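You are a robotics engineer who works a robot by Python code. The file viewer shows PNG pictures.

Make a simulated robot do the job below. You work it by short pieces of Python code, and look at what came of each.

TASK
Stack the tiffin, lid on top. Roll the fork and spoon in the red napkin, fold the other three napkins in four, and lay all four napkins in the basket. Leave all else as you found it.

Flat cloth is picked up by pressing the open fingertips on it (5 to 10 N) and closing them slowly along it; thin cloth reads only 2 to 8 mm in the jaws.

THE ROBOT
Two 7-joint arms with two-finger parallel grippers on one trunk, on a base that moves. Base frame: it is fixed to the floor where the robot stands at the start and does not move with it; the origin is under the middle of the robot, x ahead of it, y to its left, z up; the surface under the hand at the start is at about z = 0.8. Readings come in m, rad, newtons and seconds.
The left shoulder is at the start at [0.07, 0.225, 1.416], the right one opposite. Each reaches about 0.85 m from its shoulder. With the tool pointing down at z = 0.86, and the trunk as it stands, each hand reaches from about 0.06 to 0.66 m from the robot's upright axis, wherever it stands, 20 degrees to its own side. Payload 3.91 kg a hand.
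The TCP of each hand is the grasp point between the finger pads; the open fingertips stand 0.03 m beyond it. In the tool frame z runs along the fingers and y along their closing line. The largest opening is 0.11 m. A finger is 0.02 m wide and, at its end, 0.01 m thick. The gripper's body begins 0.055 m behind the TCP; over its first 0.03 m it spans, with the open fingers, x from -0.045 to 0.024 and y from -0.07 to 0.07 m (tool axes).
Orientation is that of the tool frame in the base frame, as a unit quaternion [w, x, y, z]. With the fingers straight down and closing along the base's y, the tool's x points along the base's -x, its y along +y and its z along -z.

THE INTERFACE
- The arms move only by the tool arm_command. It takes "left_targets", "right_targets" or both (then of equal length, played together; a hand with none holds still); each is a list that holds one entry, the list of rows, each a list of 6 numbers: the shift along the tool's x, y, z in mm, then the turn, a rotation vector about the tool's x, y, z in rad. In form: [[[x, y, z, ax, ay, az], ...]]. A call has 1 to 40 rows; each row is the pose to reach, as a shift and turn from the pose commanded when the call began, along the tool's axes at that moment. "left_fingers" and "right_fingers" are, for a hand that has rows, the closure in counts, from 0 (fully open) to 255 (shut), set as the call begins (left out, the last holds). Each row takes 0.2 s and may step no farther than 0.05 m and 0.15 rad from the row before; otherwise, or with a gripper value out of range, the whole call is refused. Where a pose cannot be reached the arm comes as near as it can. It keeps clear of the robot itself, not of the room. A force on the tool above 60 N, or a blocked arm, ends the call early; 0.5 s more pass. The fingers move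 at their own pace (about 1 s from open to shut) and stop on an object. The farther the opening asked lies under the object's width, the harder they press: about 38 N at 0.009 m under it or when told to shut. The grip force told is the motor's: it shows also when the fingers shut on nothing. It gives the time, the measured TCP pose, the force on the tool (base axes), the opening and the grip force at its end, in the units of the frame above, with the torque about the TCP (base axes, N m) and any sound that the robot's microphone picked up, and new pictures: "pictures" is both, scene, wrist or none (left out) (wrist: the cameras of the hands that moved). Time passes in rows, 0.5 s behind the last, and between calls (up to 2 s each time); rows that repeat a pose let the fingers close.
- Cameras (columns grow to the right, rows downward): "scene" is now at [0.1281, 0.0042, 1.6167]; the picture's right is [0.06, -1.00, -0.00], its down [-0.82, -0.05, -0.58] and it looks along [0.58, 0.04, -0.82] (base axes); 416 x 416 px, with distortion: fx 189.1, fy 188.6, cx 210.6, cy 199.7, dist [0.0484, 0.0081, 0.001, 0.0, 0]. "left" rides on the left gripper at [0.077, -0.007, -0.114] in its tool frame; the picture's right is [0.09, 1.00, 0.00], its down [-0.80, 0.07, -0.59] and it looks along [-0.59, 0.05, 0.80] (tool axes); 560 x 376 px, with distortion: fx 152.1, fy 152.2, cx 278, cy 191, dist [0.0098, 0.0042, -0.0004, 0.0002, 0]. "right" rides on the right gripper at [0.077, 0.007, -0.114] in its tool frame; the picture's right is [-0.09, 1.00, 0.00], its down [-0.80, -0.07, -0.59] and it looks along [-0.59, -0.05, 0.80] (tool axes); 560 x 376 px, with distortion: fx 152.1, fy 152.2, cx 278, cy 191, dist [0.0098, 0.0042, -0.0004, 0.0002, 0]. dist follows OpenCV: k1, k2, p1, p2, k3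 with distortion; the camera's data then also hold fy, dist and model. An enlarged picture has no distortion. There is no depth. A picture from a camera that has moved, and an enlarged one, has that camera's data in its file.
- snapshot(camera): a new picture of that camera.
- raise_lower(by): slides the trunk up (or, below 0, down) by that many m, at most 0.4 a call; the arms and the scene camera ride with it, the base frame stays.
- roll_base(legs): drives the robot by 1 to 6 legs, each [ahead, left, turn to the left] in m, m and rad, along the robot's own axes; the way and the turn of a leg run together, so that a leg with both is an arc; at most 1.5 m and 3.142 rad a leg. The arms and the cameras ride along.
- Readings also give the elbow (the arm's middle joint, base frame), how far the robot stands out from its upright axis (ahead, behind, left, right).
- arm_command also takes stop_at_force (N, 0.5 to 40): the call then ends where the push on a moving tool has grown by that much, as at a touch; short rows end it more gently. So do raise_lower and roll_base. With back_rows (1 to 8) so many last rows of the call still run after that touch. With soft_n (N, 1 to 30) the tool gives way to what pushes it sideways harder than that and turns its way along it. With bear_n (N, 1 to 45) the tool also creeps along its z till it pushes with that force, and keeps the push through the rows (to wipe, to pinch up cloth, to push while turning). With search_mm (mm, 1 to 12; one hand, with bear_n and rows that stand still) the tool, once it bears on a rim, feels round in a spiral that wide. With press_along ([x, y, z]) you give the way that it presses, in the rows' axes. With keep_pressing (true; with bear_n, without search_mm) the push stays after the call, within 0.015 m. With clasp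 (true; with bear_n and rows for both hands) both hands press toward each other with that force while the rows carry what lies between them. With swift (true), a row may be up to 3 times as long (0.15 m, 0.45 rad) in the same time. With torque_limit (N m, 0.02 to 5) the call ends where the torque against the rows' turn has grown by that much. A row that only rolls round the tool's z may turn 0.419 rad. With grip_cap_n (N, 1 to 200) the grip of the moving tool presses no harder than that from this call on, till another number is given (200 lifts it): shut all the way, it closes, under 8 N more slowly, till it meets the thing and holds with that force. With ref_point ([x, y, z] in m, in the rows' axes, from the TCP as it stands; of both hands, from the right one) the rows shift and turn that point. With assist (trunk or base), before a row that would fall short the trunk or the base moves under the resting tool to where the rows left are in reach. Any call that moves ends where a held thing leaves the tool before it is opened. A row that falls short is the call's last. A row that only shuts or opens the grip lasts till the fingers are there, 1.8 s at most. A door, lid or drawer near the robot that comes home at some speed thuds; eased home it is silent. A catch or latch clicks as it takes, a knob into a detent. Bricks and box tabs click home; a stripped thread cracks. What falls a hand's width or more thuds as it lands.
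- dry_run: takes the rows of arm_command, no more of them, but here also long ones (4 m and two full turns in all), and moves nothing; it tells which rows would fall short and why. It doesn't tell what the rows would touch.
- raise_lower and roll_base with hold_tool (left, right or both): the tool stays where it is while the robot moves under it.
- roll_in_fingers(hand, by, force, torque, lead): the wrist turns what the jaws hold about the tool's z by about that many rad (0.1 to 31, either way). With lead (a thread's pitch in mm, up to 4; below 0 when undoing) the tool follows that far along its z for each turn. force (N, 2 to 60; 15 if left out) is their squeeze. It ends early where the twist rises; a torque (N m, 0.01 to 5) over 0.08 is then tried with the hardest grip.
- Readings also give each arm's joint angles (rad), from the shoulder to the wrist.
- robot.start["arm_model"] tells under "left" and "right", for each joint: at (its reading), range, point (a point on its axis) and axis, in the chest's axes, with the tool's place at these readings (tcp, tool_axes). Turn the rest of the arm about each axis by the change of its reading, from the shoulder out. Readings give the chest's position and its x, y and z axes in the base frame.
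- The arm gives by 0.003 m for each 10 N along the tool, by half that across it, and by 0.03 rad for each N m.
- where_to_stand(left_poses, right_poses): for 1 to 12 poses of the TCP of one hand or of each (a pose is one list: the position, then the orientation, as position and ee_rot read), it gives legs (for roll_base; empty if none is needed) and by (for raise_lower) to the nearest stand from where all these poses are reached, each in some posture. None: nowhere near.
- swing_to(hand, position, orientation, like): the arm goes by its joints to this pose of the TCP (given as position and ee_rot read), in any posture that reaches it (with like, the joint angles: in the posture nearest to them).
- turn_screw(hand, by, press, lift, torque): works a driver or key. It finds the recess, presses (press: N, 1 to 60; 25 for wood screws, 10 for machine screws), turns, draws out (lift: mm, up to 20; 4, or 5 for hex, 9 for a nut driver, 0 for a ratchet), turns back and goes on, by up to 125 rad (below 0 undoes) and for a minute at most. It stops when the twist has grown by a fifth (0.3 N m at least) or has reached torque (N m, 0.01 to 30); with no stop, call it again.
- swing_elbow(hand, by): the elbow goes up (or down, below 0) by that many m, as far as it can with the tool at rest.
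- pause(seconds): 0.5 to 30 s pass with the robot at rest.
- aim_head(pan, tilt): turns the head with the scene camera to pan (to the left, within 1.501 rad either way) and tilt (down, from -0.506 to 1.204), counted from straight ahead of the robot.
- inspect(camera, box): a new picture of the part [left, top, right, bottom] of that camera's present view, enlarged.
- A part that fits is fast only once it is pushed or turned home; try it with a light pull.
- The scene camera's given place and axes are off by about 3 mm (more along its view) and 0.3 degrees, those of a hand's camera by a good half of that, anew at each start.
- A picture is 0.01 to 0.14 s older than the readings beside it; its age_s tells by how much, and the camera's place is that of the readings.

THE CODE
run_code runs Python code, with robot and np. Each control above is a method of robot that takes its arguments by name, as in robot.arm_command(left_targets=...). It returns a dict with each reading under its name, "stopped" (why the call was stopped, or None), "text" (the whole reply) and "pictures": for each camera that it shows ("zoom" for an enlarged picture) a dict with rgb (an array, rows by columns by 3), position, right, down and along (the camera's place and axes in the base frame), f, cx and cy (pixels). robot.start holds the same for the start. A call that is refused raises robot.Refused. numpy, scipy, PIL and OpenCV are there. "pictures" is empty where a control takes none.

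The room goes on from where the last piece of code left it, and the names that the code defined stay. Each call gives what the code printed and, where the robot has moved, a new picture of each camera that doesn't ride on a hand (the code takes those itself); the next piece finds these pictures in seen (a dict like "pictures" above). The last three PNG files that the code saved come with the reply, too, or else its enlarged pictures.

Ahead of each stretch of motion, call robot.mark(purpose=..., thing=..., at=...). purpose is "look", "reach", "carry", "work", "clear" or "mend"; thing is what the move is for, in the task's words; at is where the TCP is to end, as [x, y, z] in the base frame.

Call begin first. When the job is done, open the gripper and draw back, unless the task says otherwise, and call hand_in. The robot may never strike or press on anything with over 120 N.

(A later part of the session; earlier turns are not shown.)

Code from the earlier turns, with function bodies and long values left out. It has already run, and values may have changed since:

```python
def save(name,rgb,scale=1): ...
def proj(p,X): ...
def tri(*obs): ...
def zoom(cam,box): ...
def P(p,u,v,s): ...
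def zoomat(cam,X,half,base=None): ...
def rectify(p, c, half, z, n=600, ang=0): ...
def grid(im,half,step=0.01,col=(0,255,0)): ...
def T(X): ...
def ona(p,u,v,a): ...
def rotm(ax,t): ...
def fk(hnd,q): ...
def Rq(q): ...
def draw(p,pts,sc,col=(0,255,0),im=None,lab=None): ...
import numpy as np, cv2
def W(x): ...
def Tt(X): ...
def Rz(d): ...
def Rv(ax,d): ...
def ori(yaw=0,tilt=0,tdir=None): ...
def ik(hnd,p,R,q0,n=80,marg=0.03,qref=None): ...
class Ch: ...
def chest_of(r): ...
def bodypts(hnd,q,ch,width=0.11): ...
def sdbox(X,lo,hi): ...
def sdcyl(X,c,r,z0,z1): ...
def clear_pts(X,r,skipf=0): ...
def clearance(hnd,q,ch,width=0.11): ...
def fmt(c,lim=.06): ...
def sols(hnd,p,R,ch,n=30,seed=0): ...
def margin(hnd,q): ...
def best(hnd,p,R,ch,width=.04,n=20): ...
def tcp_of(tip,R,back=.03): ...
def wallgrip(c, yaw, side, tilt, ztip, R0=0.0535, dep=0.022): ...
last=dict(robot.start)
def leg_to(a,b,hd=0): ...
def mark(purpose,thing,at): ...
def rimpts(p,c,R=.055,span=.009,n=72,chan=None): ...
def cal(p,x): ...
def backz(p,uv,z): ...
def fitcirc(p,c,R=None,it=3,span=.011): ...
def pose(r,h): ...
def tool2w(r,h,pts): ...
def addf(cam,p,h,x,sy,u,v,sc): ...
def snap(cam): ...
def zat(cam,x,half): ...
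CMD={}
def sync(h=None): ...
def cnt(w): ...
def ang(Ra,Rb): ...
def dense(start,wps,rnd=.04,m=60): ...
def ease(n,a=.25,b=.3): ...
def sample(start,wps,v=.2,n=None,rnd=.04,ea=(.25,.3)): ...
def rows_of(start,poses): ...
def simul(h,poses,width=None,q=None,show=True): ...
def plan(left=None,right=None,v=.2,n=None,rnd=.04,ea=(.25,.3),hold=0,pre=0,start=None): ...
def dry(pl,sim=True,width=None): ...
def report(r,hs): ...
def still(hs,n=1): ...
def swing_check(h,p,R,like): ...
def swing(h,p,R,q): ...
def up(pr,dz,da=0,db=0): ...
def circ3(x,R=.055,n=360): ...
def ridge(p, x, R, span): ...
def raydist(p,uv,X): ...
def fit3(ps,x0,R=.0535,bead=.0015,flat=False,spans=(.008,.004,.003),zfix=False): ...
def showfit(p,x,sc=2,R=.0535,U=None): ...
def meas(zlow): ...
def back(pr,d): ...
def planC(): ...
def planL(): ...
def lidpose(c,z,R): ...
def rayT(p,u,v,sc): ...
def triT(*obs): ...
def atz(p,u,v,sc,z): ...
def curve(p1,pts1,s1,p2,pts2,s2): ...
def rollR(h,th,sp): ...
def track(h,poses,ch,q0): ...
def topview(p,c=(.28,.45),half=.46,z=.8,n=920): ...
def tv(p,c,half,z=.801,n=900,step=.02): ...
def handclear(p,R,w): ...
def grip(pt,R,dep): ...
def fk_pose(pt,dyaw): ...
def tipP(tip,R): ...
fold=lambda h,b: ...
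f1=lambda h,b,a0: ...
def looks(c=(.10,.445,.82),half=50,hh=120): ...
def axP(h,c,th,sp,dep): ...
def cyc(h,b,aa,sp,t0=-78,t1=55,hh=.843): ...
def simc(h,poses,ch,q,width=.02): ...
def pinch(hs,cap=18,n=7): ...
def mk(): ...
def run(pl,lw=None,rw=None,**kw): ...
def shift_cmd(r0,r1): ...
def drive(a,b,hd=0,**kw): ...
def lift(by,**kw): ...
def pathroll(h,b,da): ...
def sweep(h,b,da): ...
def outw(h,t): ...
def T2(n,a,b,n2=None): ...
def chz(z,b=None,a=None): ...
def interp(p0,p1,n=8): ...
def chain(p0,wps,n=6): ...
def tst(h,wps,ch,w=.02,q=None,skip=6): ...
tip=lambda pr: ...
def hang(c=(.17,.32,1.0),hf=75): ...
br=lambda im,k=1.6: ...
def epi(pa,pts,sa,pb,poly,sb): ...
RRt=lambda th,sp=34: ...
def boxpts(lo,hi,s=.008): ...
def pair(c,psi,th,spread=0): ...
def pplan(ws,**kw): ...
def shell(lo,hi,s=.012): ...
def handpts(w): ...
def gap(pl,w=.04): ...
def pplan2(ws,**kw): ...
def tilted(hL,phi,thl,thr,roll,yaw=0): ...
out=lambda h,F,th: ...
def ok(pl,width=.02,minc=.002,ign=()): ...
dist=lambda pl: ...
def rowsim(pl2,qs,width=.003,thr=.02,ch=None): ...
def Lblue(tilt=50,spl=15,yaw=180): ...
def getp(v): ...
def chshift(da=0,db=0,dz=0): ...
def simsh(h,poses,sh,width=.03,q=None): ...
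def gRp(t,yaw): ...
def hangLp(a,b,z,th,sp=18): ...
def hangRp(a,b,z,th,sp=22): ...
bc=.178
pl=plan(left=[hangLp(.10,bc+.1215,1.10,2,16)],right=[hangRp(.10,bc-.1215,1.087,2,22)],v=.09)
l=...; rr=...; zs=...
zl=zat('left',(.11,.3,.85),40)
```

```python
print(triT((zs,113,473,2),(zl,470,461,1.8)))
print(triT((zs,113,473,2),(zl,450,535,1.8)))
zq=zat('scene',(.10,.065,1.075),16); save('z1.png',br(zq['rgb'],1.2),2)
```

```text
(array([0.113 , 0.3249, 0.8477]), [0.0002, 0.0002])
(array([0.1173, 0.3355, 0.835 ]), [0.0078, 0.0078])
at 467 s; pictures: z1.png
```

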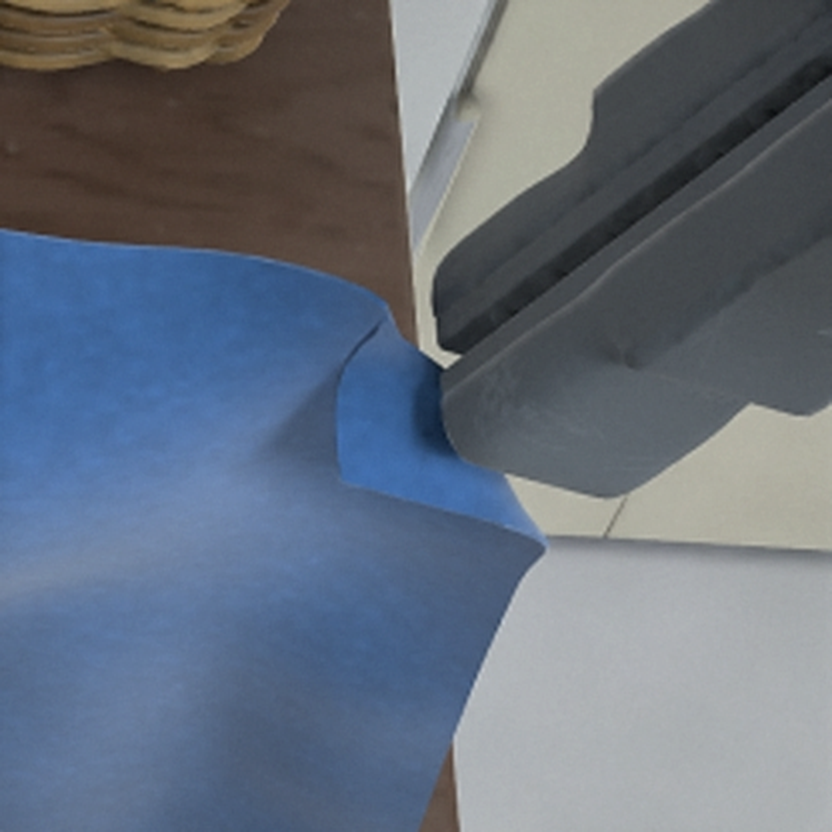

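```python
def HW(ws,dzR=.008,hb=.1215): 
    return dict(left=[hangLp(a,bc+hb,z,th,16) for a,z,th in ws],right=[hangRp(a,bc-hb,z+dzR,th,22) for a,z,th in ws])
pl=plan(**HW([(.068,1.063,6),(.102,1.040,3),(.175,.988,-4),(.245,.934,-8)]),v=.07,rnd=.015); print(len(pl['left']))
if ok(pl,.003,.005):
    run(pl)
    zs=zat('scene',(.16,.178,.84),50); save('z.png',zs['rgb'],2)
    save('t.png',tv(zs,(.15,.178),.17),1); rr=snap('right'); save('r.png',rr['rgb'],2)
```

```text
24
 sim left 24 rows err 0.0002 margin 0.19 {'basket': 0.044} q [ 1.79  0.62 -2.33  1.72 -0.62  0.1  -2.07]
 sim right 24 rows err 0.0002 margin 0.20 {'basket': 0.051} q [ 1.6   0.76 -2.03  1.71 -0.74  0.08  0.91]
 dry: every row is in reach
 gap 0.179
left tcp [0.2418 0.3075 0.9633] tip [0.2457 0.2995 0.9347] err mm [ 0.8 -0.3  0.7] 0.011 rad F [-1.4  0.4 -1.3] M [-0.43 -0.13  0.22] w 0.0018 gf 23.0 q [ 1.72  0.68 -2.2   1.73 -0.72  0.06 -2.13]
right tcp [0.2409 0.0448 0.9688] tip [0.2446 0.056  0.9412] err mm [-0.3 -0.5 -0.7] 0.006 rad F [ 1.  -1.5 -0.4] M [0.19 0.23 0.2 ] w 0.0013 gf 23.6 q [ 1.59  0.77 -2.02  1.73 -0.75  0.07  0.91]
t 472.6 chest z 1.341 stopped: None left joints allow a turn about the tool's z of: [1.047, -5.411] right joints allow a turn about the tool's z of: [2.269, -4.189]
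at 473 s; pictures: scene, z.png, t.png, r.png
```

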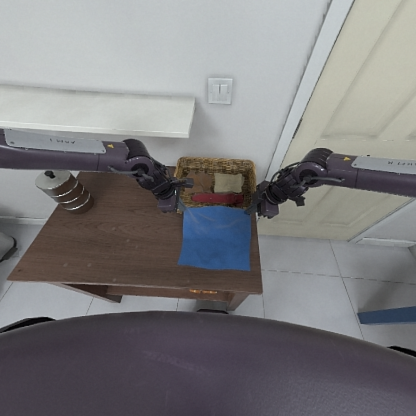

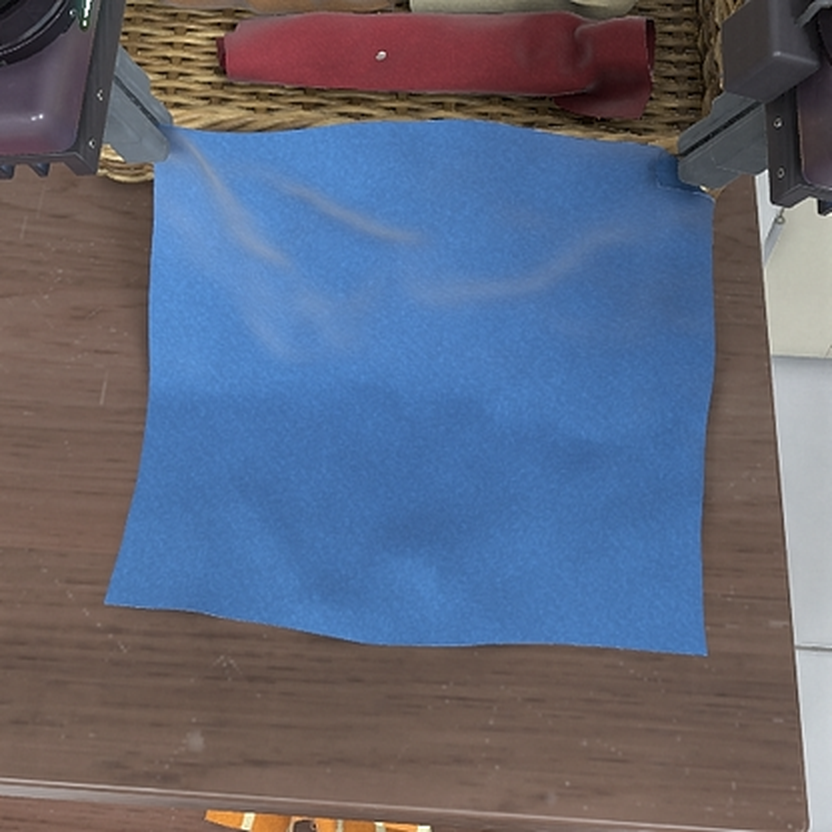

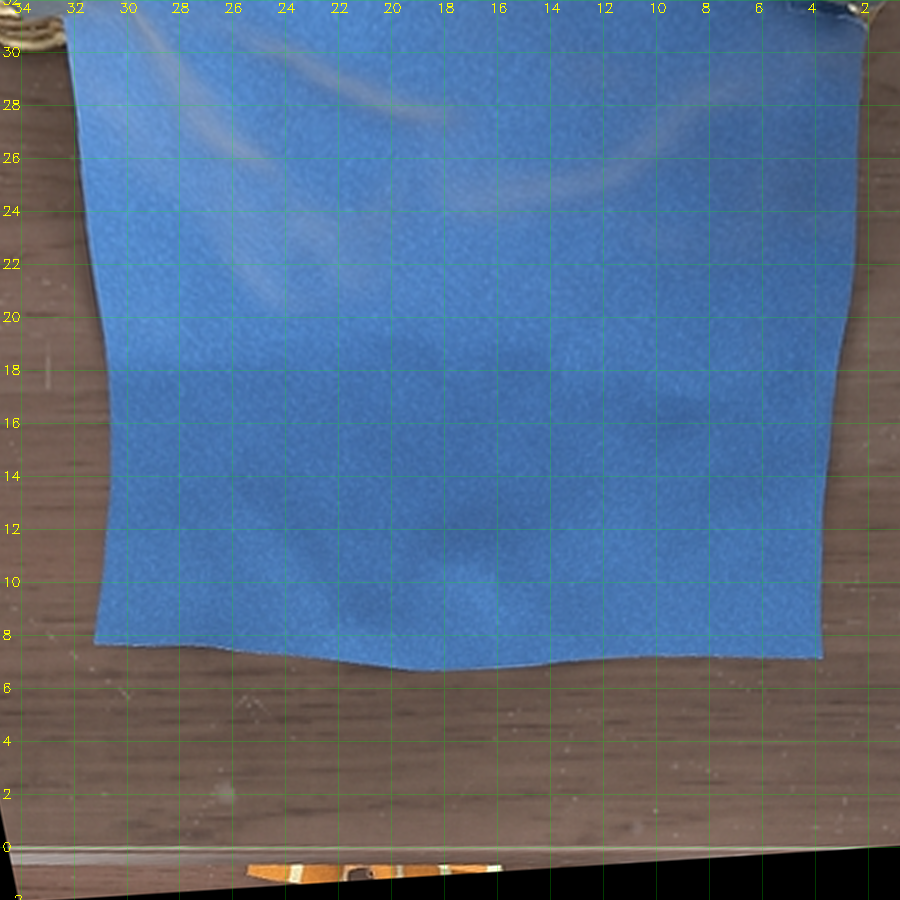

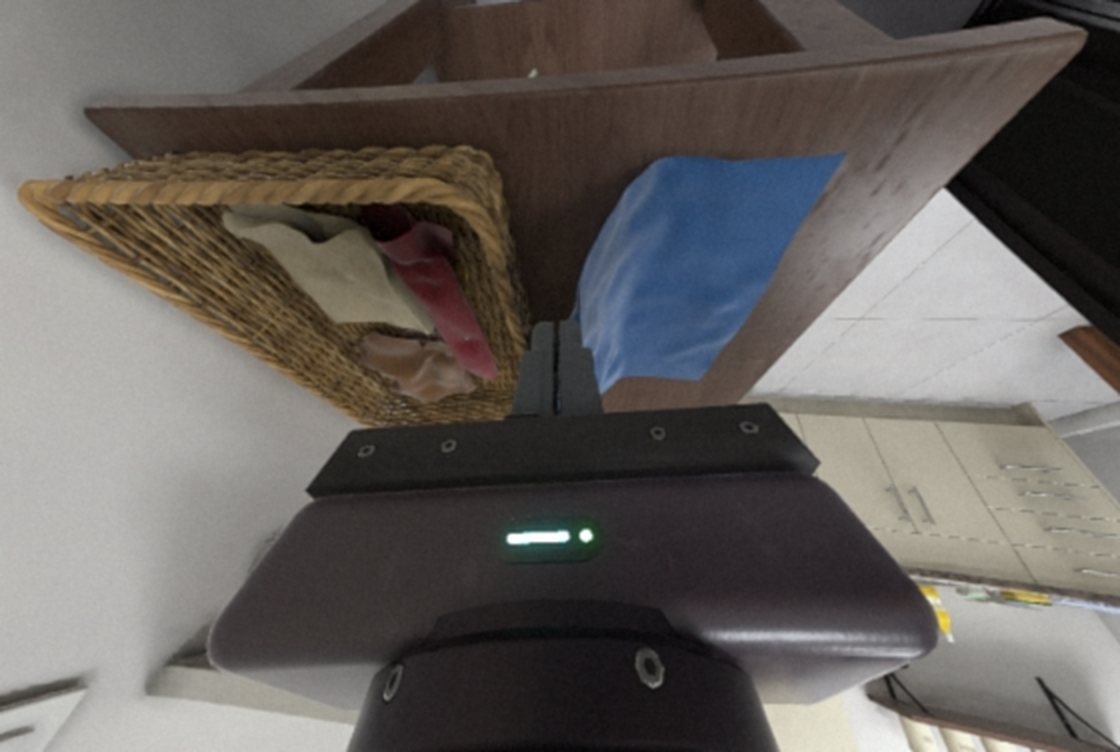

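```python
bc=.1745; hb=.1215
Lw=[(.228,.927,-12),(.192,.899,-20),(.148,.858,-28),(.116,.829,-33),(.098,.817,-35)]
Rw=[(.227,.934,-8),(.188,.906,-8),(.142,.863,-6),(.109,.830,-3),(.092,.815,0)]
pl=plan(left=[hangLp(a,bc+hb,z,th,14) for a,z,th in Lw],right=[hangRp(a,bc-hb,z,th,20) for a,z,th in Rw],v=.06,rnd=.015); print(len(pl['left']))
if ok(pl,.016,.002):
    run(pl)
    zs=zat('scene',(.14,.178,.81),45); save('z.png',zs['rgb'],2)
    l=snap('left'); rr=snap('right'); save('l.png',l['rgb'],2); save('r.png',rr['rgb'],2)
```

```text
23
 sim left 23 rows err 0.0002 margin 0.03 {'table': 0.005, 'basket': 0.043} q [ 1.22  0.76 -2.54  2.    0.43 -0.83 -2.86]
 sim right 23 rows err 0.0002 margin 0.39 {'table': 0.012, 'basket': 0.049} q [ 1.31  0.79 -2.17  1.84 -0.55 -0.15  0.89]
 dry: every row is in reach
 gap 0.17
left tcp [0.0823 0.3033 0.8411] tip [0.099  0.296  0.8173] err mm [1.  0.1 0.3] 0.004 rad F [-0.2  0.1  0.7] M [-0.04  0.05  0.03] w 0.0018 gf 23.1 q [ 1.17  0.81 -2.47  2.01  0.43 -0.82 -2.94]
right tcp [0.0913 0.0417 0.8428] tip [0.0912 0.052  0.8146] err mm [-0.7 -1.  -0.4] 0.006 rad F [ 1.4 -2.   0.3] M [0.46 0.2  0.15] w 0.0013 gf 23.3 q [ 1.29  0.82 -2.13  1.85 -0.58 -0.17  0.87]
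t 477.8 chest z 1.3388 stopped: None left joints allow a turn about the tool's z of: [0.175, -6.283] right joints allow a turn about the tool's z of: [2.269, -4.014]
at 478 s; pictures: scene, z.png, l.png, r.png
```

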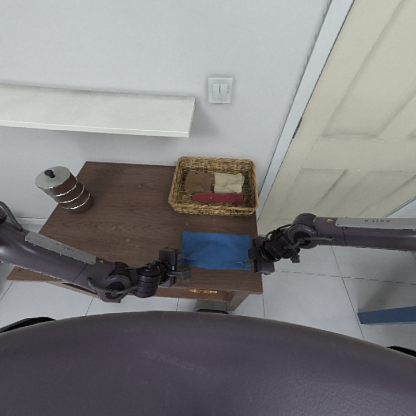

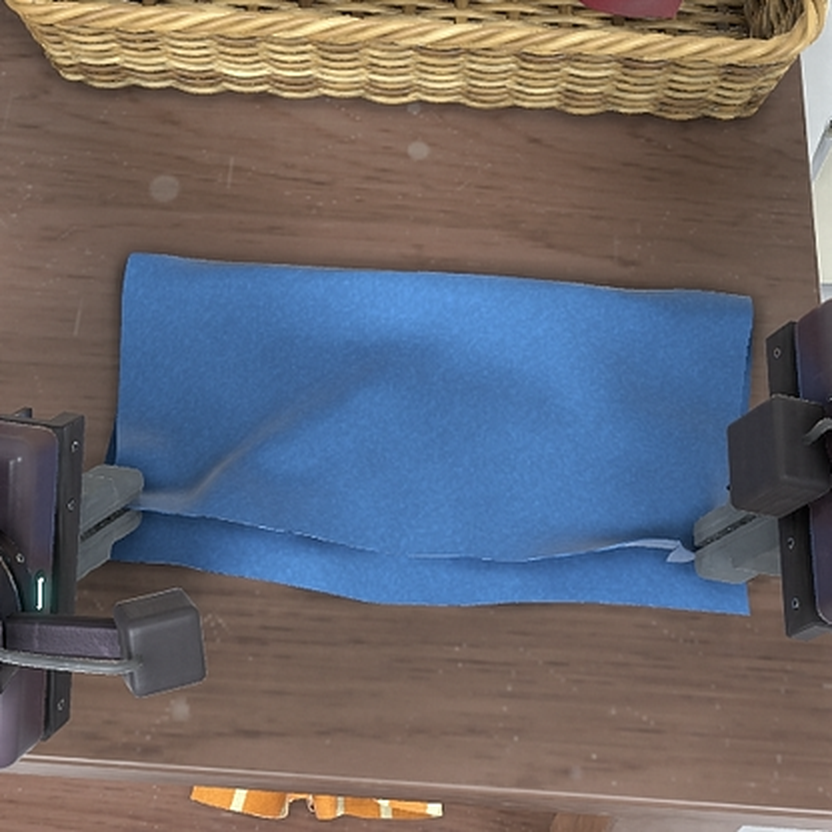

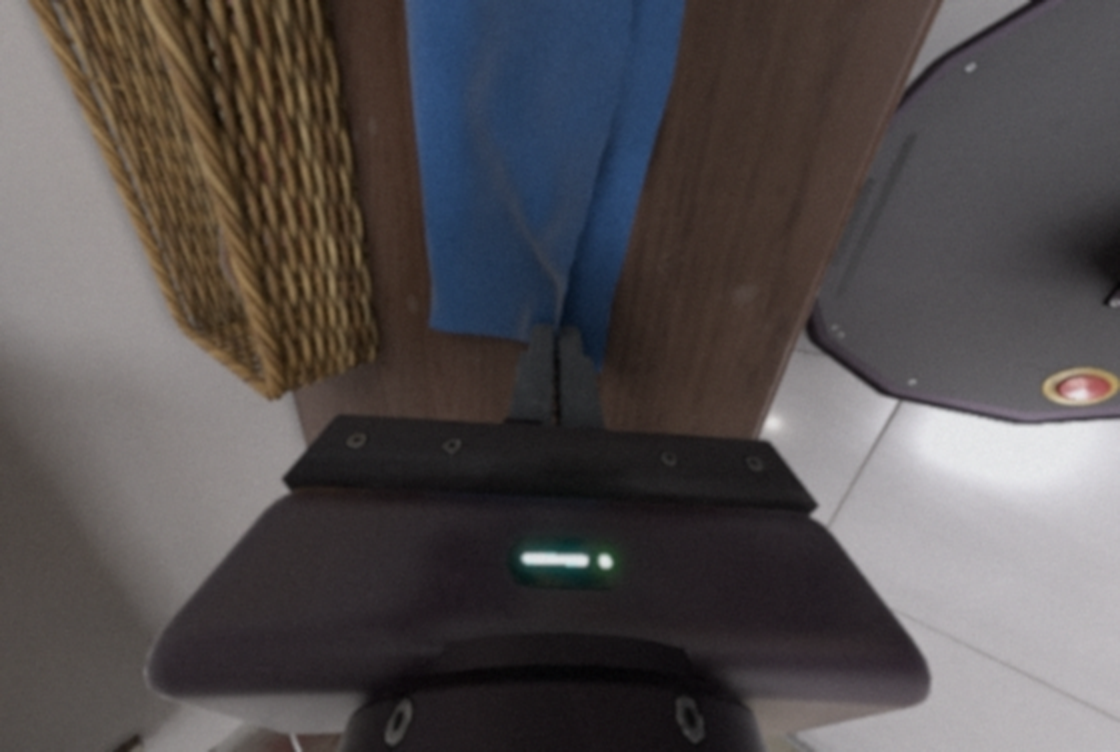

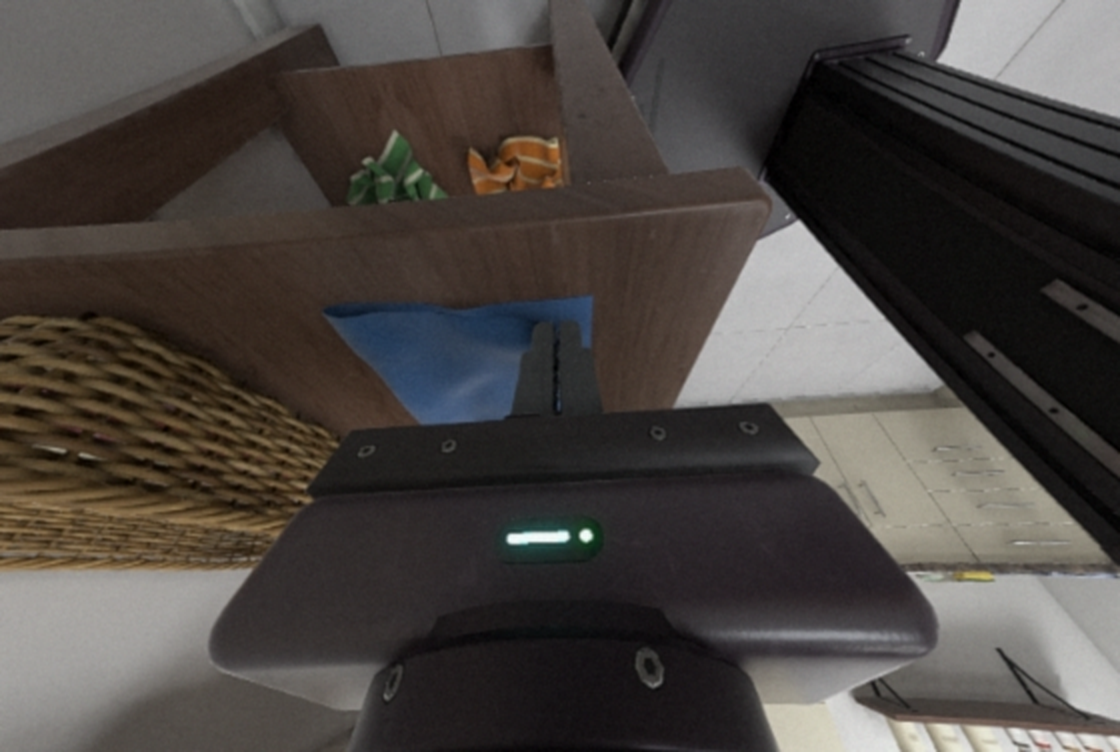

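```python
for u,v,zz in [(145,511,.822),(280,532,.812),(410,556,.805),(520,560,.806),(680,545,.815)]: print('top',atz(zs,u,v,2,zz))
for u,v in [(112,560),(280,584),(410,604),(520,603),(749,613),(130,254),(752,297)]: print('low',atz(zs,u,v,2,.802))
print(triT((zs,280,532,2),(l,612,135,2)))
```

```text
top [0.0905 0.2841 0.822 ]
top [0.0886 0.2292 0.812 ]
top [0.0844 0.1755 0.805 ]
top [0.0853 0.1305 0.806 ]
top [0.0928 0.0662 0.815 ]
low [0.0758 0.2979 0.802 ]
low [0.0706 0.2279 0.802 ]
low [0.066  0.1745 0.802 ]
low [0.0693 0.1299 0.802 ]
low [0.0713 0.0373 0.802 ]
low [0.2132 0.3109 0.802 ]
low [0.2102 0.0283 0.802 ]
(array([0.0711, 0.2235, 0.8479]), [0.0068, 0.0068])
at 478 s; pictures: none, as the robot has not moved
```

```python
pl=plan(left=[hangLp(.087,bc+hb+.001,.816,-31,14)],right=[hangRp(.079,bc-hb+.001,.8135,0,20)],n=4)
if ok(pl,.016,.002):
    run(pl)
    run(still(['left','right'],5),lw=.016,rw=.04)
    zs=zat('scene',(.14,.178,.81),45); save('z.png',zs['rgb'],2)
    zl=zat('left',(.085,.3,.81),50); zr=zat('right',(.08,.05,.81),50); save('l.png',br(zl['rgb'],1.4),1.8); save('r.png',br(zr['rgb'],1.4),1.8)
```

```text
sim left 4 rows err 0.0002 margin 0.10 {'table': 0.005} q [ 1.18  0.84 -2.42  2.04  0.26 -0.8  -2.83]
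 sim right 4 rows err 0.0000 margin 0.42 {'table': 0.01} q [ 1.28  0.82 -2.14  1.87 -0.56 -0.19  0.87]
 dry: every row is in reach
 gap 0.174
left tcp [0.0727 0.304  0.8413] tip [0.0878 0.2966 0.8164] err mm [ 0.7 -0.3  0.3] 0.004 rad F [ 0.1 -1.  -0.7] M [ 0.06 -0.11  0.13] w 0.0018 gf 23.0 q [ 1.18  0.84 -2.43  2.04  0.28 -0.81 -2.85]
right tcp [0.0784 0.0434 0.842 ] tip [0.0783 0.0536 0.8138] err mm [-0.6 -0.4  0.3] 0.006 rad F [ 2.1 -2.2 -0.3] M [0.52 0.26 0.12] w 0.0013 gf 23.3 q [ 1.28  0.83 -2.14  1.88 -0.57 -0.2   0.87]
t 479.6 chest z 1.3388 stopped: None left joints allow a turn about the tool's z of: [0.175, -6.283] right joints allow a turn about the tool's z of: [2.269, -4.014]
left tcp [0.0727 0.3048 0.8411] tip [0.0878 0.2975 0.8162] err mm [0.7 0.5 0.1] 0.004 rad F [-0.1 -1.7 -1.2] M [ 0.07 -0.05  0.11] w 0.0158 gf 0.1 q [ 1.18  0.84 -2.43  2.04  0.28 -0.8  -2.85]
right tcp [0.0793 0.0434 0.8418] tip [0.0792 0.0537 0.8136] err mm [ 0.3 -0.3  0.1] 0.006 rad F [ 1.1 -2.3 -0.7] M [0.47 0.18 0.  ] w 0.0403 gf 0.1 q [ 1.28  0.83 -2.14  1.88 -0.57 -0.19  0.87]
t 481.4 chest z 1.3388 stopped: None left joints allow a turn about the tool's z of: [0.175, -6.283] right joints allow a turn about the tool's z of: [2.269, -4.014]
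at 481 s; pictures: scene, z.png, l.png, r.png
```

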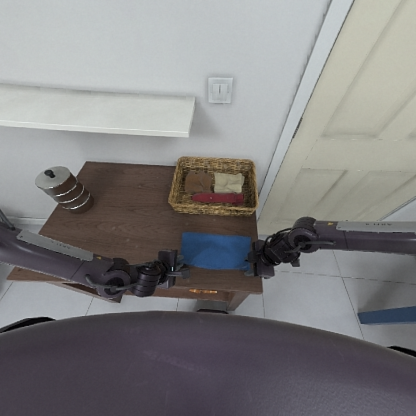

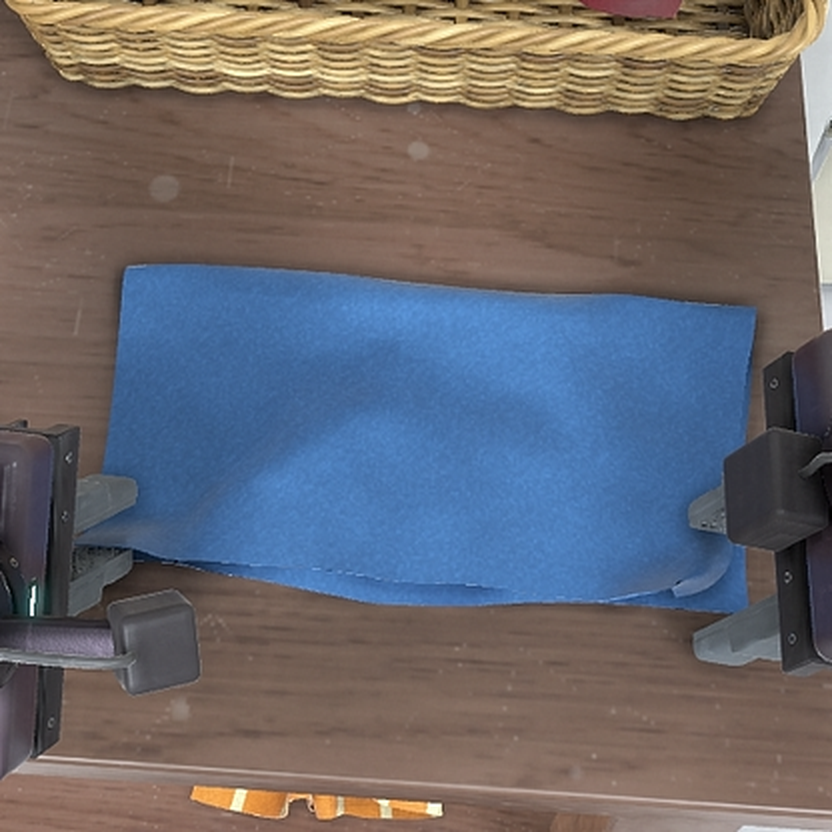

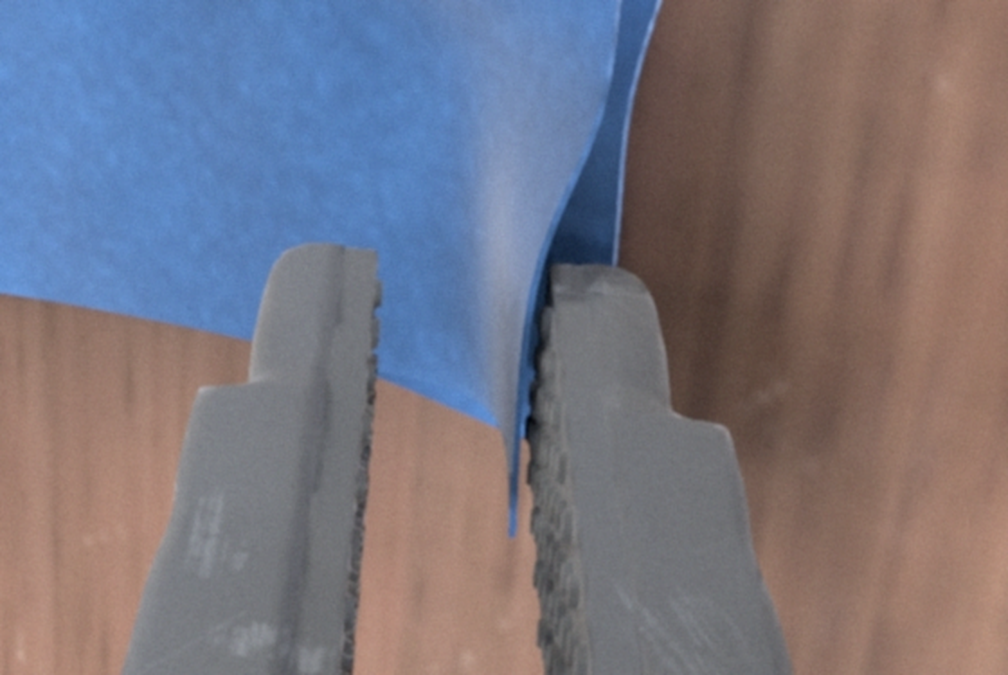

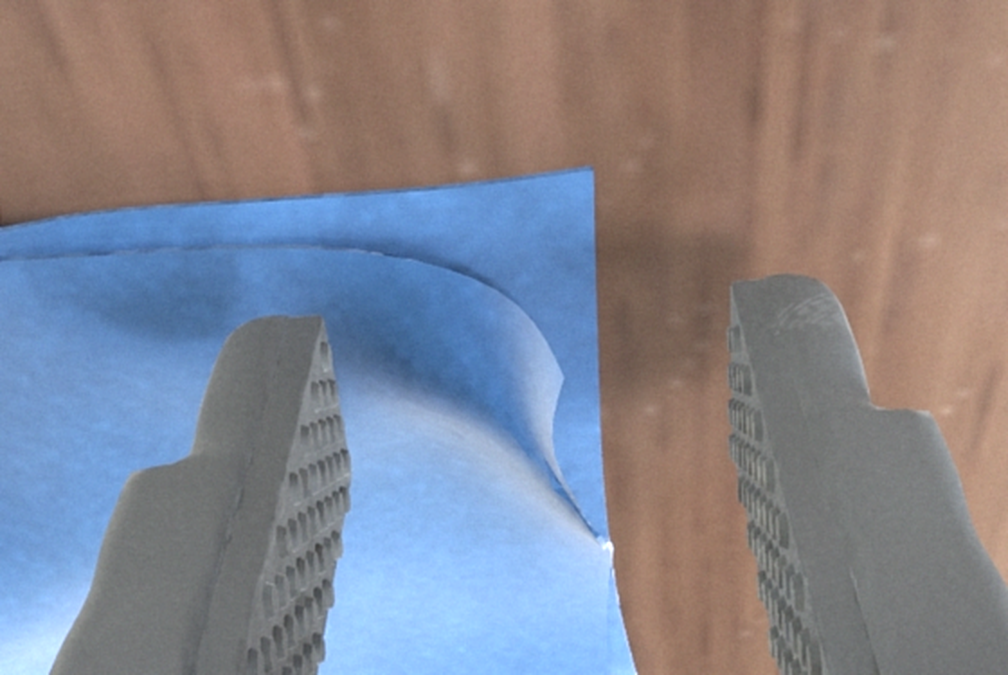

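```python
mark('reach','blue napkin',(.185,.167,.84))
nL=tipP((.1005,.1705,.8065),ori(-182,25,-2)); fR=tipP((.184,.1665,.803),ori(178,10,178))
cL,cR=CMD['left'],CMD['right']
w1L=tipP(tip(cL)+[-.022,.008,.012],cL[1]); w2L=tipP((.06,.28,.865),Rv([0,1,0],-27)@ori(115,8,-90)); w3L=tipP((.085,.19,.85),ori(170,25,-2))
w1R=up(cR,.03); w2R=tipP((.13,.075,.865),ori(120,14,130)); w3R=tipP((.178,.15,.85),ori(170,10,175))
pl=plan(left=[w1L,w2L,w3L,up(nL,.022)],right=[w1R,w2R,w3R,up(fR,.022)],v=.11,rnd=.02); print(len(pl['left']))
if ok(pl,.04,.002):
    run(pl,lw=.04)
    l=snap('left'); rr=snap('right'); save('l.png',l['rgb'],2); save('t.png',br(tv(l,(.14,.175),.16,.803),1.3),1); save('r.png',rr['rgb'],2)
```

```text
33
 sim left 33 rows err 0.0002 margin 0.09 {'table': 0.002} q [ 0.42  0.47 -1.33  1.84 -0.43 -1.34 -1.4 ]
 sim right 33 rows err 0.0002 margin 0.23 {'table': 0.017, 'basket': 0.052} q [ 1.48 -0.07 -2.34  1.15 -0.87  0.37 -0.21]
 dry: every row is in reach
 gap 0.03
left tcp [0.0887 0.1713 0.8563] tip [0.1014 0.1709 0.8291] err mm [0.8 0.4 0.6] 0.005 rad F [-1.9  1.1  0.1] M [-0.2  -0.24  0.  ] w 0.0398 gf 0.1 q [ 0.42  0.48 -1.35  1.85 -0.39 -1.35 -1.42]
right tcp [0.1895 0.1669 0.8542] tip [0.1842 0.1671 0.8247] err mm [ 0.3  0.5 -0.3] 0.005 rad F [ 0.2 -1.2  0.4] M [ 0.13 -0.1   0.08] w 0.0403 gf 0.1 q [ 1.44 -0.03 -2.23  1.14 -0.96  0.3  -0.29]
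t 488.5 chest z 1.3393 stopped: None left joints allow a turn about the tool's z of: [3.491, -4.363] right joints allow a turn about the tool's z of: [3.665, -2.967]
at 488 s; pictures: scene, l.png, t.png, r.png
```

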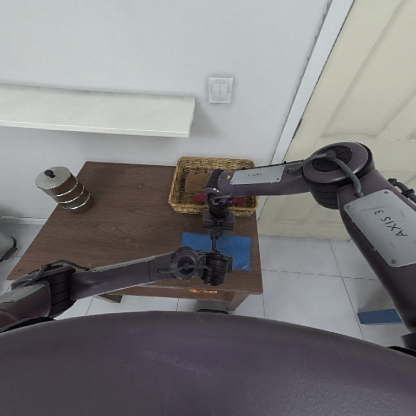

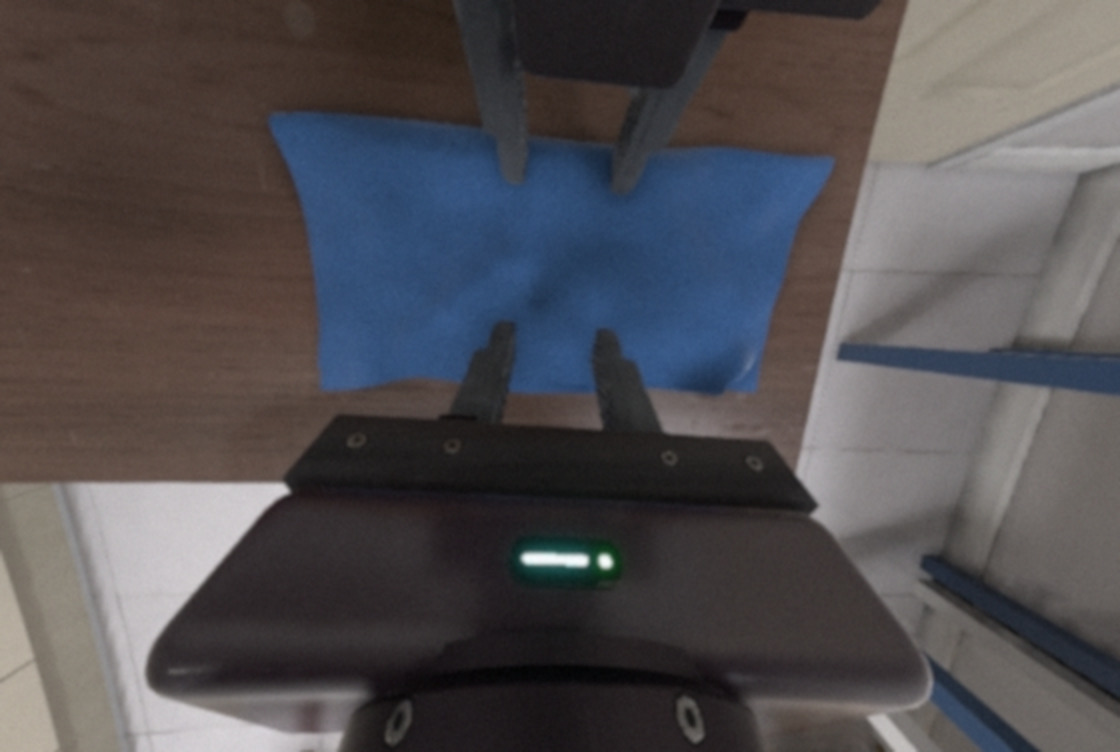

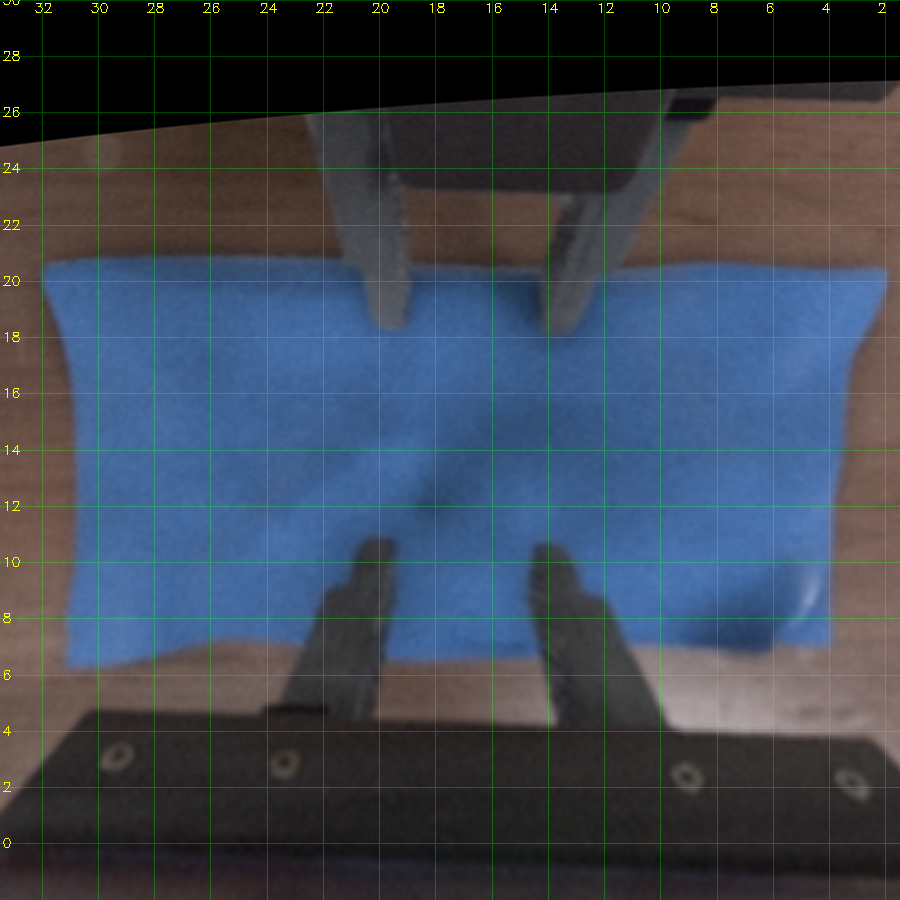

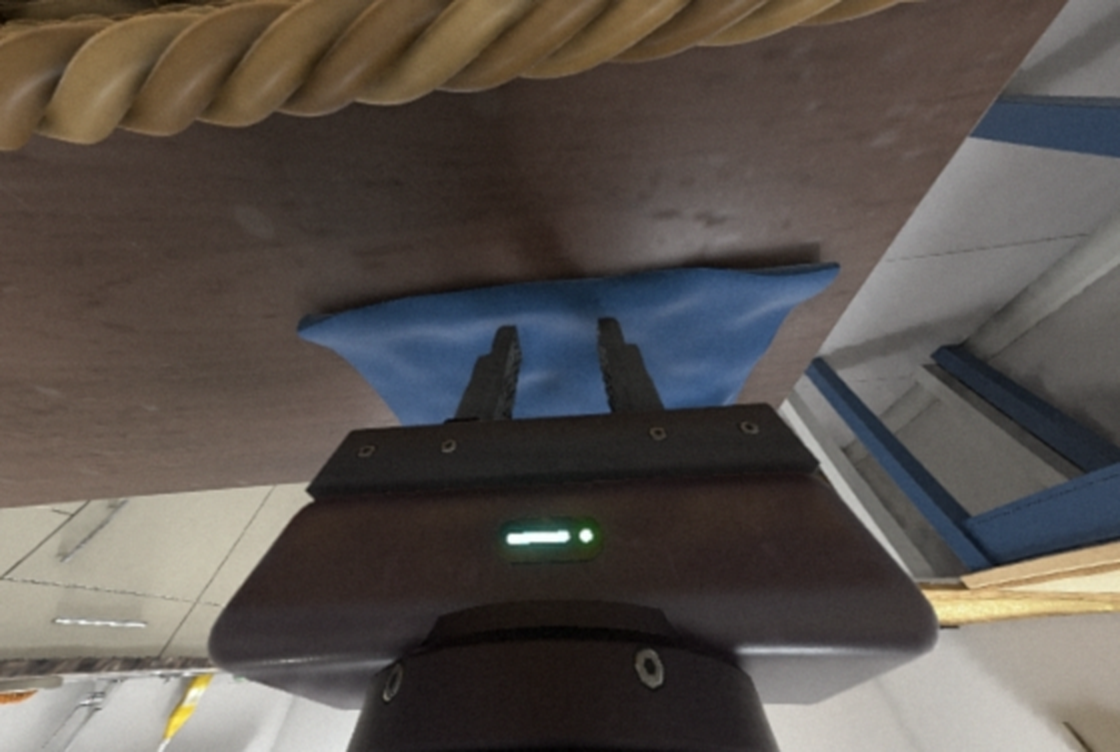

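```python
print(Tt(last['left_elbow']))
nL=tipP((.0995,.1705,.8075),ori(-182,25,-2)); fR=tipP((.183,.166,.8045),ori(178,10,178))
P0={'left':(tip(nL),nL[1]),'right':(tip(fR),fR[1])}; C0=(P0['left'][0]+P0['right'][0])/2
d=P0['left'][0]-P0['right'][0]; PS0=np.degrees(np.arctan2(d[1],d[0]))
pl0=plan(left=[nL],right=[fR],v=.05)
ws=[(C0+[0,0,.05],PS0,0),(C0+[0,0,.13],PS0-3,0),((.18,.155,1.02),135,0),((.245,.125,1.055),90,0)]
pl1=pplan(ws,v=.14,start={h:pl0[h][-1] for h in pl0})
ws2=[((.33,.124,1.047),90,-30,-30),((.42,.124,1.003),90,-52,-55),((.50,.124,.972),90,-60,-63),((.552,.124,.957),90,-62,-65),((.492,.129,.912),90,-48,-50),((.429,.129,.845),90,-28,-28)]
pl2=pplan2(ws2,v=.14,start={h:pl1[h][-1] for h in pl1})
q0={h:np.array(last[h+'_joint angles']) for h in CMD}
rowsim(pl0,q0,.04,.05); rowsim({h:pl0[h]+pl1[h] for h in pl0},q0,.003,.05); rowsim({h:pl0[h]+pl1[h]+pl2[h] for h in pl0},q0,.003,.05)
```

```text
[-0.0772  0.5153  1.089 ]
  left {'table': (0.004, 2)} minq4 1.78 margin 0.68 [ 0.46  0.46 -1.42  1.78 -0.34 -1.29 -1.41]
  right {'table': (0.003, 2), 'basket': (0.031, 2)} minq4 1.06 margin 0.31 [ 1.38 -0.06 -2.26  1.06 -0.94  0.3  -0.31]
  gap 0.03
  left {'table': (0.004, 2)} minq4 1.49 margin 0.03 [ 0.43 -0.37 -0.    1.49 -1.44 -1.57 -2.97]
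  right {'table': (0.003, 2), 'basket': (0.031, 2)} minq4 1.06 margin 0.18 [ 1.73  0.55 -1.78  1.61 -1.28  0.22  1.06]
  gap 0.023
  left {'table': (0.004, 2), 'shelf': (0.041, 45), 'basket': (0.03, 62)} minq4 0.59 margin 0.03 [ 1.12  0.15 -1.66  0.68 -0.5   0.03 -2.76]
  right {'table': (0.003, 2), 'basket': (0.026, 61)} minq4 0.81 margin 0.18 [ 1.29  0.21 -2.01  0.83 -0.53 -0.07  0.66]
  gap 0.023
at 488 s; pictures: none, as the robot has not moved
```

```python
r=robot.swing_elbow(hand='left',by=.10); last.update(r); report(r,['left']); print(Tt(last['left_elbow']))
q0={h:np.array(last[h+'_joint angles']) for h in CMD}
rowsim({h:pl0[h]+pl1[h] for h in pl0},q0,.003,.05)
pl0=plan(left=[nL],right=[fR],v=.05)
if ok(pl0,.04,.001):
    run(pl0)
    pinch(['left','right'],cap=24)
    l=snap('left'); rr=snap('right'); save('l.png',l['rgb'],2); save('r.png',rr['rgb'],2)
```

```text
left tcp [0.0891 0.1712 0.8556] tip [0.1019 0.1708 0.8285] err mm [ 1.3  0.3 -0.1] 0.006 rad F [-1.1 -1.   0.4] M [ 0.07 -0.13  0.2 ] w 0.0398 gf 0.1 q [ 1.06  0.26 -1.91  1.77 -1.1  -1.02 -0.19]
t 490.2 chest z 1.3397 stopped: None
[0.0609 0.4526 1.189 ]
  left {'table': (0.004, 2)} minq4 1.61 margin 0.03 [ 1.62  0.52 -1.69  1.61 -1.08  0.23 -1.98]
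  right {'table': (0.003, 2), 'basket': (0.031, 2)} minq4 1.07 margin 0.18 [ 1.73  0.55 -1.78  1.61 -1.28  0.22  1.07]
  gap 0.023
 sim left 3 rows err 0.0001 margin 0.41 {'table': 0.004} q [ 1.05  0.24 -1.97  1.71 -0.98 -1.   -0.26]
 sim right 3 rows err 0.0001 margin 0.31 {'table': 0.003, 'basket': 0.031} q [ 1.38 -0.06 -2.26  1.07 -0.94  0.3  -0.31]
 dry: every row is in reach
 gap 0.03
left tcp [0.0872 0.1707 0.8345] tip [0.0999 0.1703 0.8073] err mm [ 0.4 -0.3 -0.2] 0.005 rad F [-0.1 -1.   1.1] M [-0.01  0.02  0.29] w 0.0398 gf 0.1 q [ 1.05  0.24 -1.96  1.72 -0.99 -1.01 -0.26]
right tcp [0.1887 0.1661 0.8339] tip [0.1833 0.1663 0.8044] err mm [ 0.5  0.3 -0.1] 0.004 rad F [1.1 0.5 0.1] M [-0.1   0.14  0.17] w 0.0403 gf 0.0 q [ 1.36 -0.03 -2.19  1.06 -0.99  0.25 -0.35]
t 491.2 chest z 1.3399 stopped: None left joints allow a turn about the tool's z of: [3.316, -6.283] right joints allow a turn about the tool's z of: [3.84, -2.967]
left tcp [0.0884 0.1706 0.833 ] tip [0.1011 0.1701 0.8058] err mm [ 1.5 -0.4 -1.7] 0.006 rad F [-2.6  1.1  9.4] M [ 0.01 -0.13  0.14] w 0.0397 gf 0.0 q [ 1.05  0.24 -1.97  1.71 -0.97 -1.   -0.27]
right tcp [0.1885 0.1664 0.8327] tip [0.1833 0.1666 0.8032] err mm [ 0.3  0.6 -1.3] 0.002 rad F [ 1.2 -1.7  7.1] M [ 0.03 -0.02  0.1 ] w 0.0403 gf 0.1 q [ 1.35 -0.04 -2.19  1.05 -0.99  0.25 -0.35]
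t 492.1 chest z 1.3401 stopped: None left joints allow a turn about the tool's z of: [3.316, -6.283] right joints allow a turn about the tool's z of: [3.84, -2.967]
  (synced left )
  (synced right )
left tcp [0.0902 0.171  0.8331] tip [0.103  0.1706 0.806 ] err mm [1.9 0.4 0.1] 0.003 rad F [-1.1 -1.2  6.8] M [ 0.14 -0.28  0.14] w 0.0029 gf 24.2 q [ 1.05  0.24 -1.97  1.7  -0.97 -1.   -0.28]
right tcp [0.1879 0.1673 0.8327] tip [0.1827 0.1676 0.8032] err mm [-0.6  0.9  0. ] 0.004 rad F [0.9 0.7 6.7] M [0.11 0.02 0.04] w 0.0019 gf 23.2 q [ 1.35 -0.03 -2.19  1.06 -0.99  0.25 -0.36]
t 495.5 chest z 1.3399 stopped: None left joints allow a turn about the tool's z of: [3.316, -6.283] right joints allow a turn about the tool's z of: [3.84, -2.967]
  (synced left )
  (synced right )
at 495 s; pictures: scene, l.png, r.png
```

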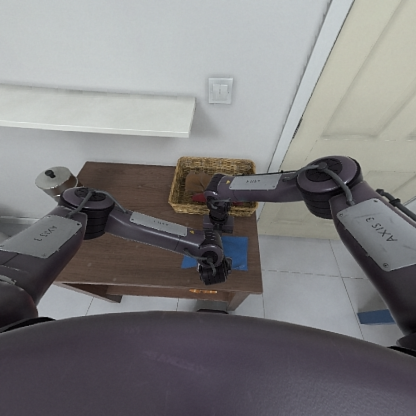

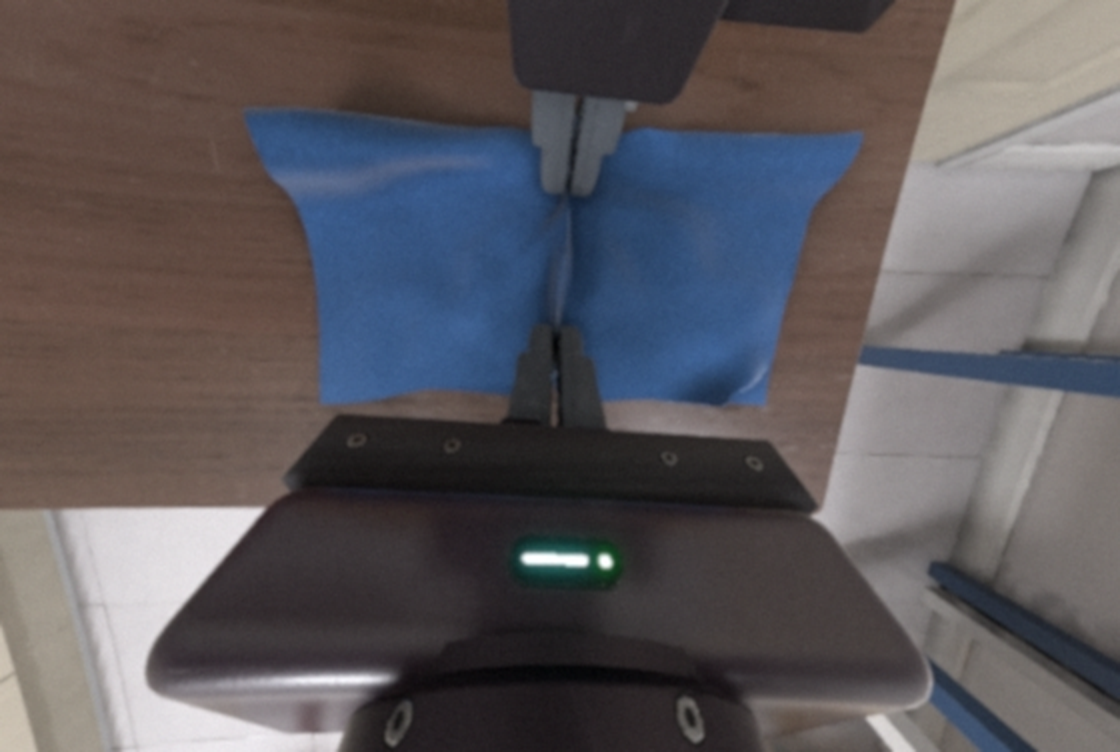

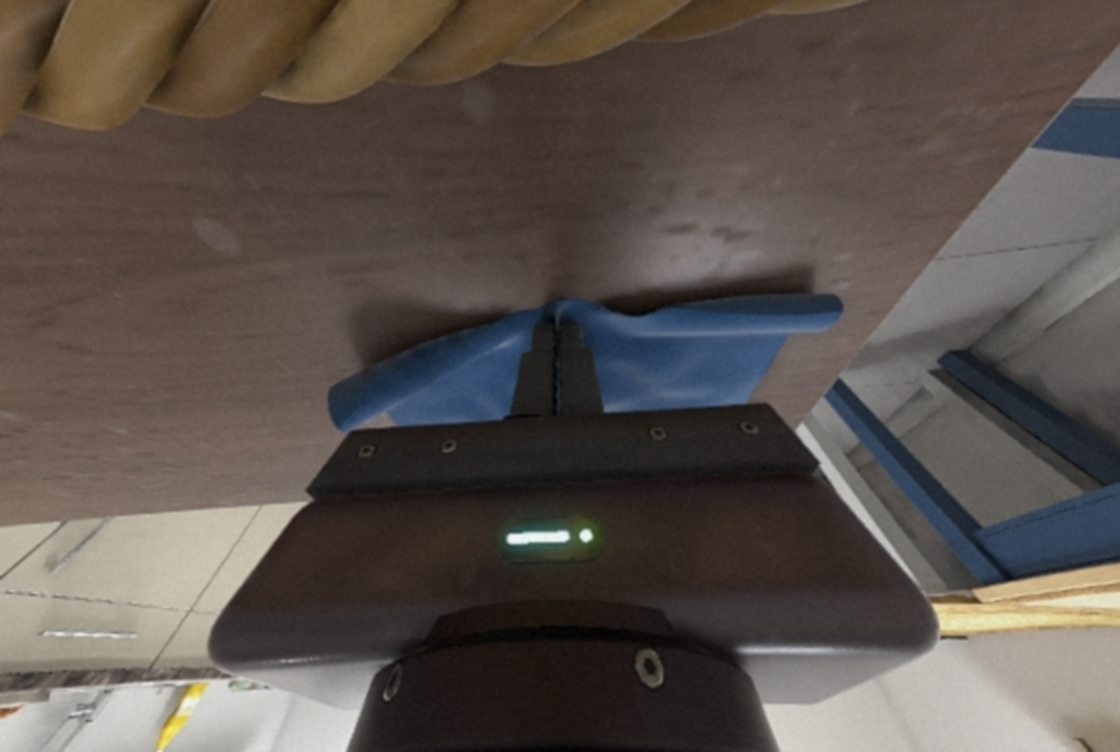

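```python
P0={h:(tip(CMD[h]),CMD[h][1]) for h in CMD}
C0=(P0['left'][0]+P0['right'][0])/2
d=P0['left'][0]-P0['right'][0]; PS0=np.degrees(np.arctan2(d[1],d[0])); print(C0,PS0,np.linalg.norm(d))
ws=[(C0+[0,0,.05],PS0,0),(C0+[0,0,.13],PS0-3,0),((.18,.155,1.02),135,0),((.245,.125,1.055),90,0)]
pl=pplan(ws,v=.14)
mark('carry','blue napkin',(.43,.087,.87))
if ok(pl,.003):
    run(pl)
    l=snap('left'); rr=snap('right'); save('l.png',l['rgb'],2); save('r.png',rr['rgb'],2)
    z=zat('scene',(.245,.125,1.0),28); save('z.png',z['rgb'],2)
```

```text
[0.1428 0.1691 0.8046] 177.8182307138494 0.07977629545634284
 sim left 29 rows err 0.0002 margin 0.03 {'table': 0.01} q [ 1.61  0.51 -1.67  1.59 -1.09  0.23 -2.01]
 sim right 29 rows err 0.0002 margin 0.14 {'table': 0.01, 'basket': 0.038} q [ 1.68  0.55 -1.71  1.6  -1.33  0.18  1.06]
 dry: every row is in reach
 gap 0.02
left tcp [0.2454 0.1782 1.0806] tip [0.2454 0.1654 1.0535] err mm [ 0.4  0.5 -2.9] 0.004 rad F [-0.3 -0.7  0.8] M [-0.31 -0.09  0.06] w 0.0027 gf 23.0 q [ 1.73  0.51 -1.84  1.65 -0.95  0.29 -1.92]
right tcp [0.2454 0.0794 1.0804] tip [0.2454 0.0846 1.0508] err mm [ 0.5 -0.5 -2.7] 0.003 rad F [ 0.3 -0.3 -1.3] M [0.17 0.07 0.01] w 0.0018 gf 23.1 q [ 1.76  0.55 -1.82  1.64 -1.25  0.23  1.11]
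t 501.6 chest z 1.3395 stopped: None left joints allow a turn about the tool's z of: [1.396, -5.061] right joints allow a turn about the tool's z of: [1.92, -4.363]
at 502 s; pictures: scene, l.png, r.png, z.png
```

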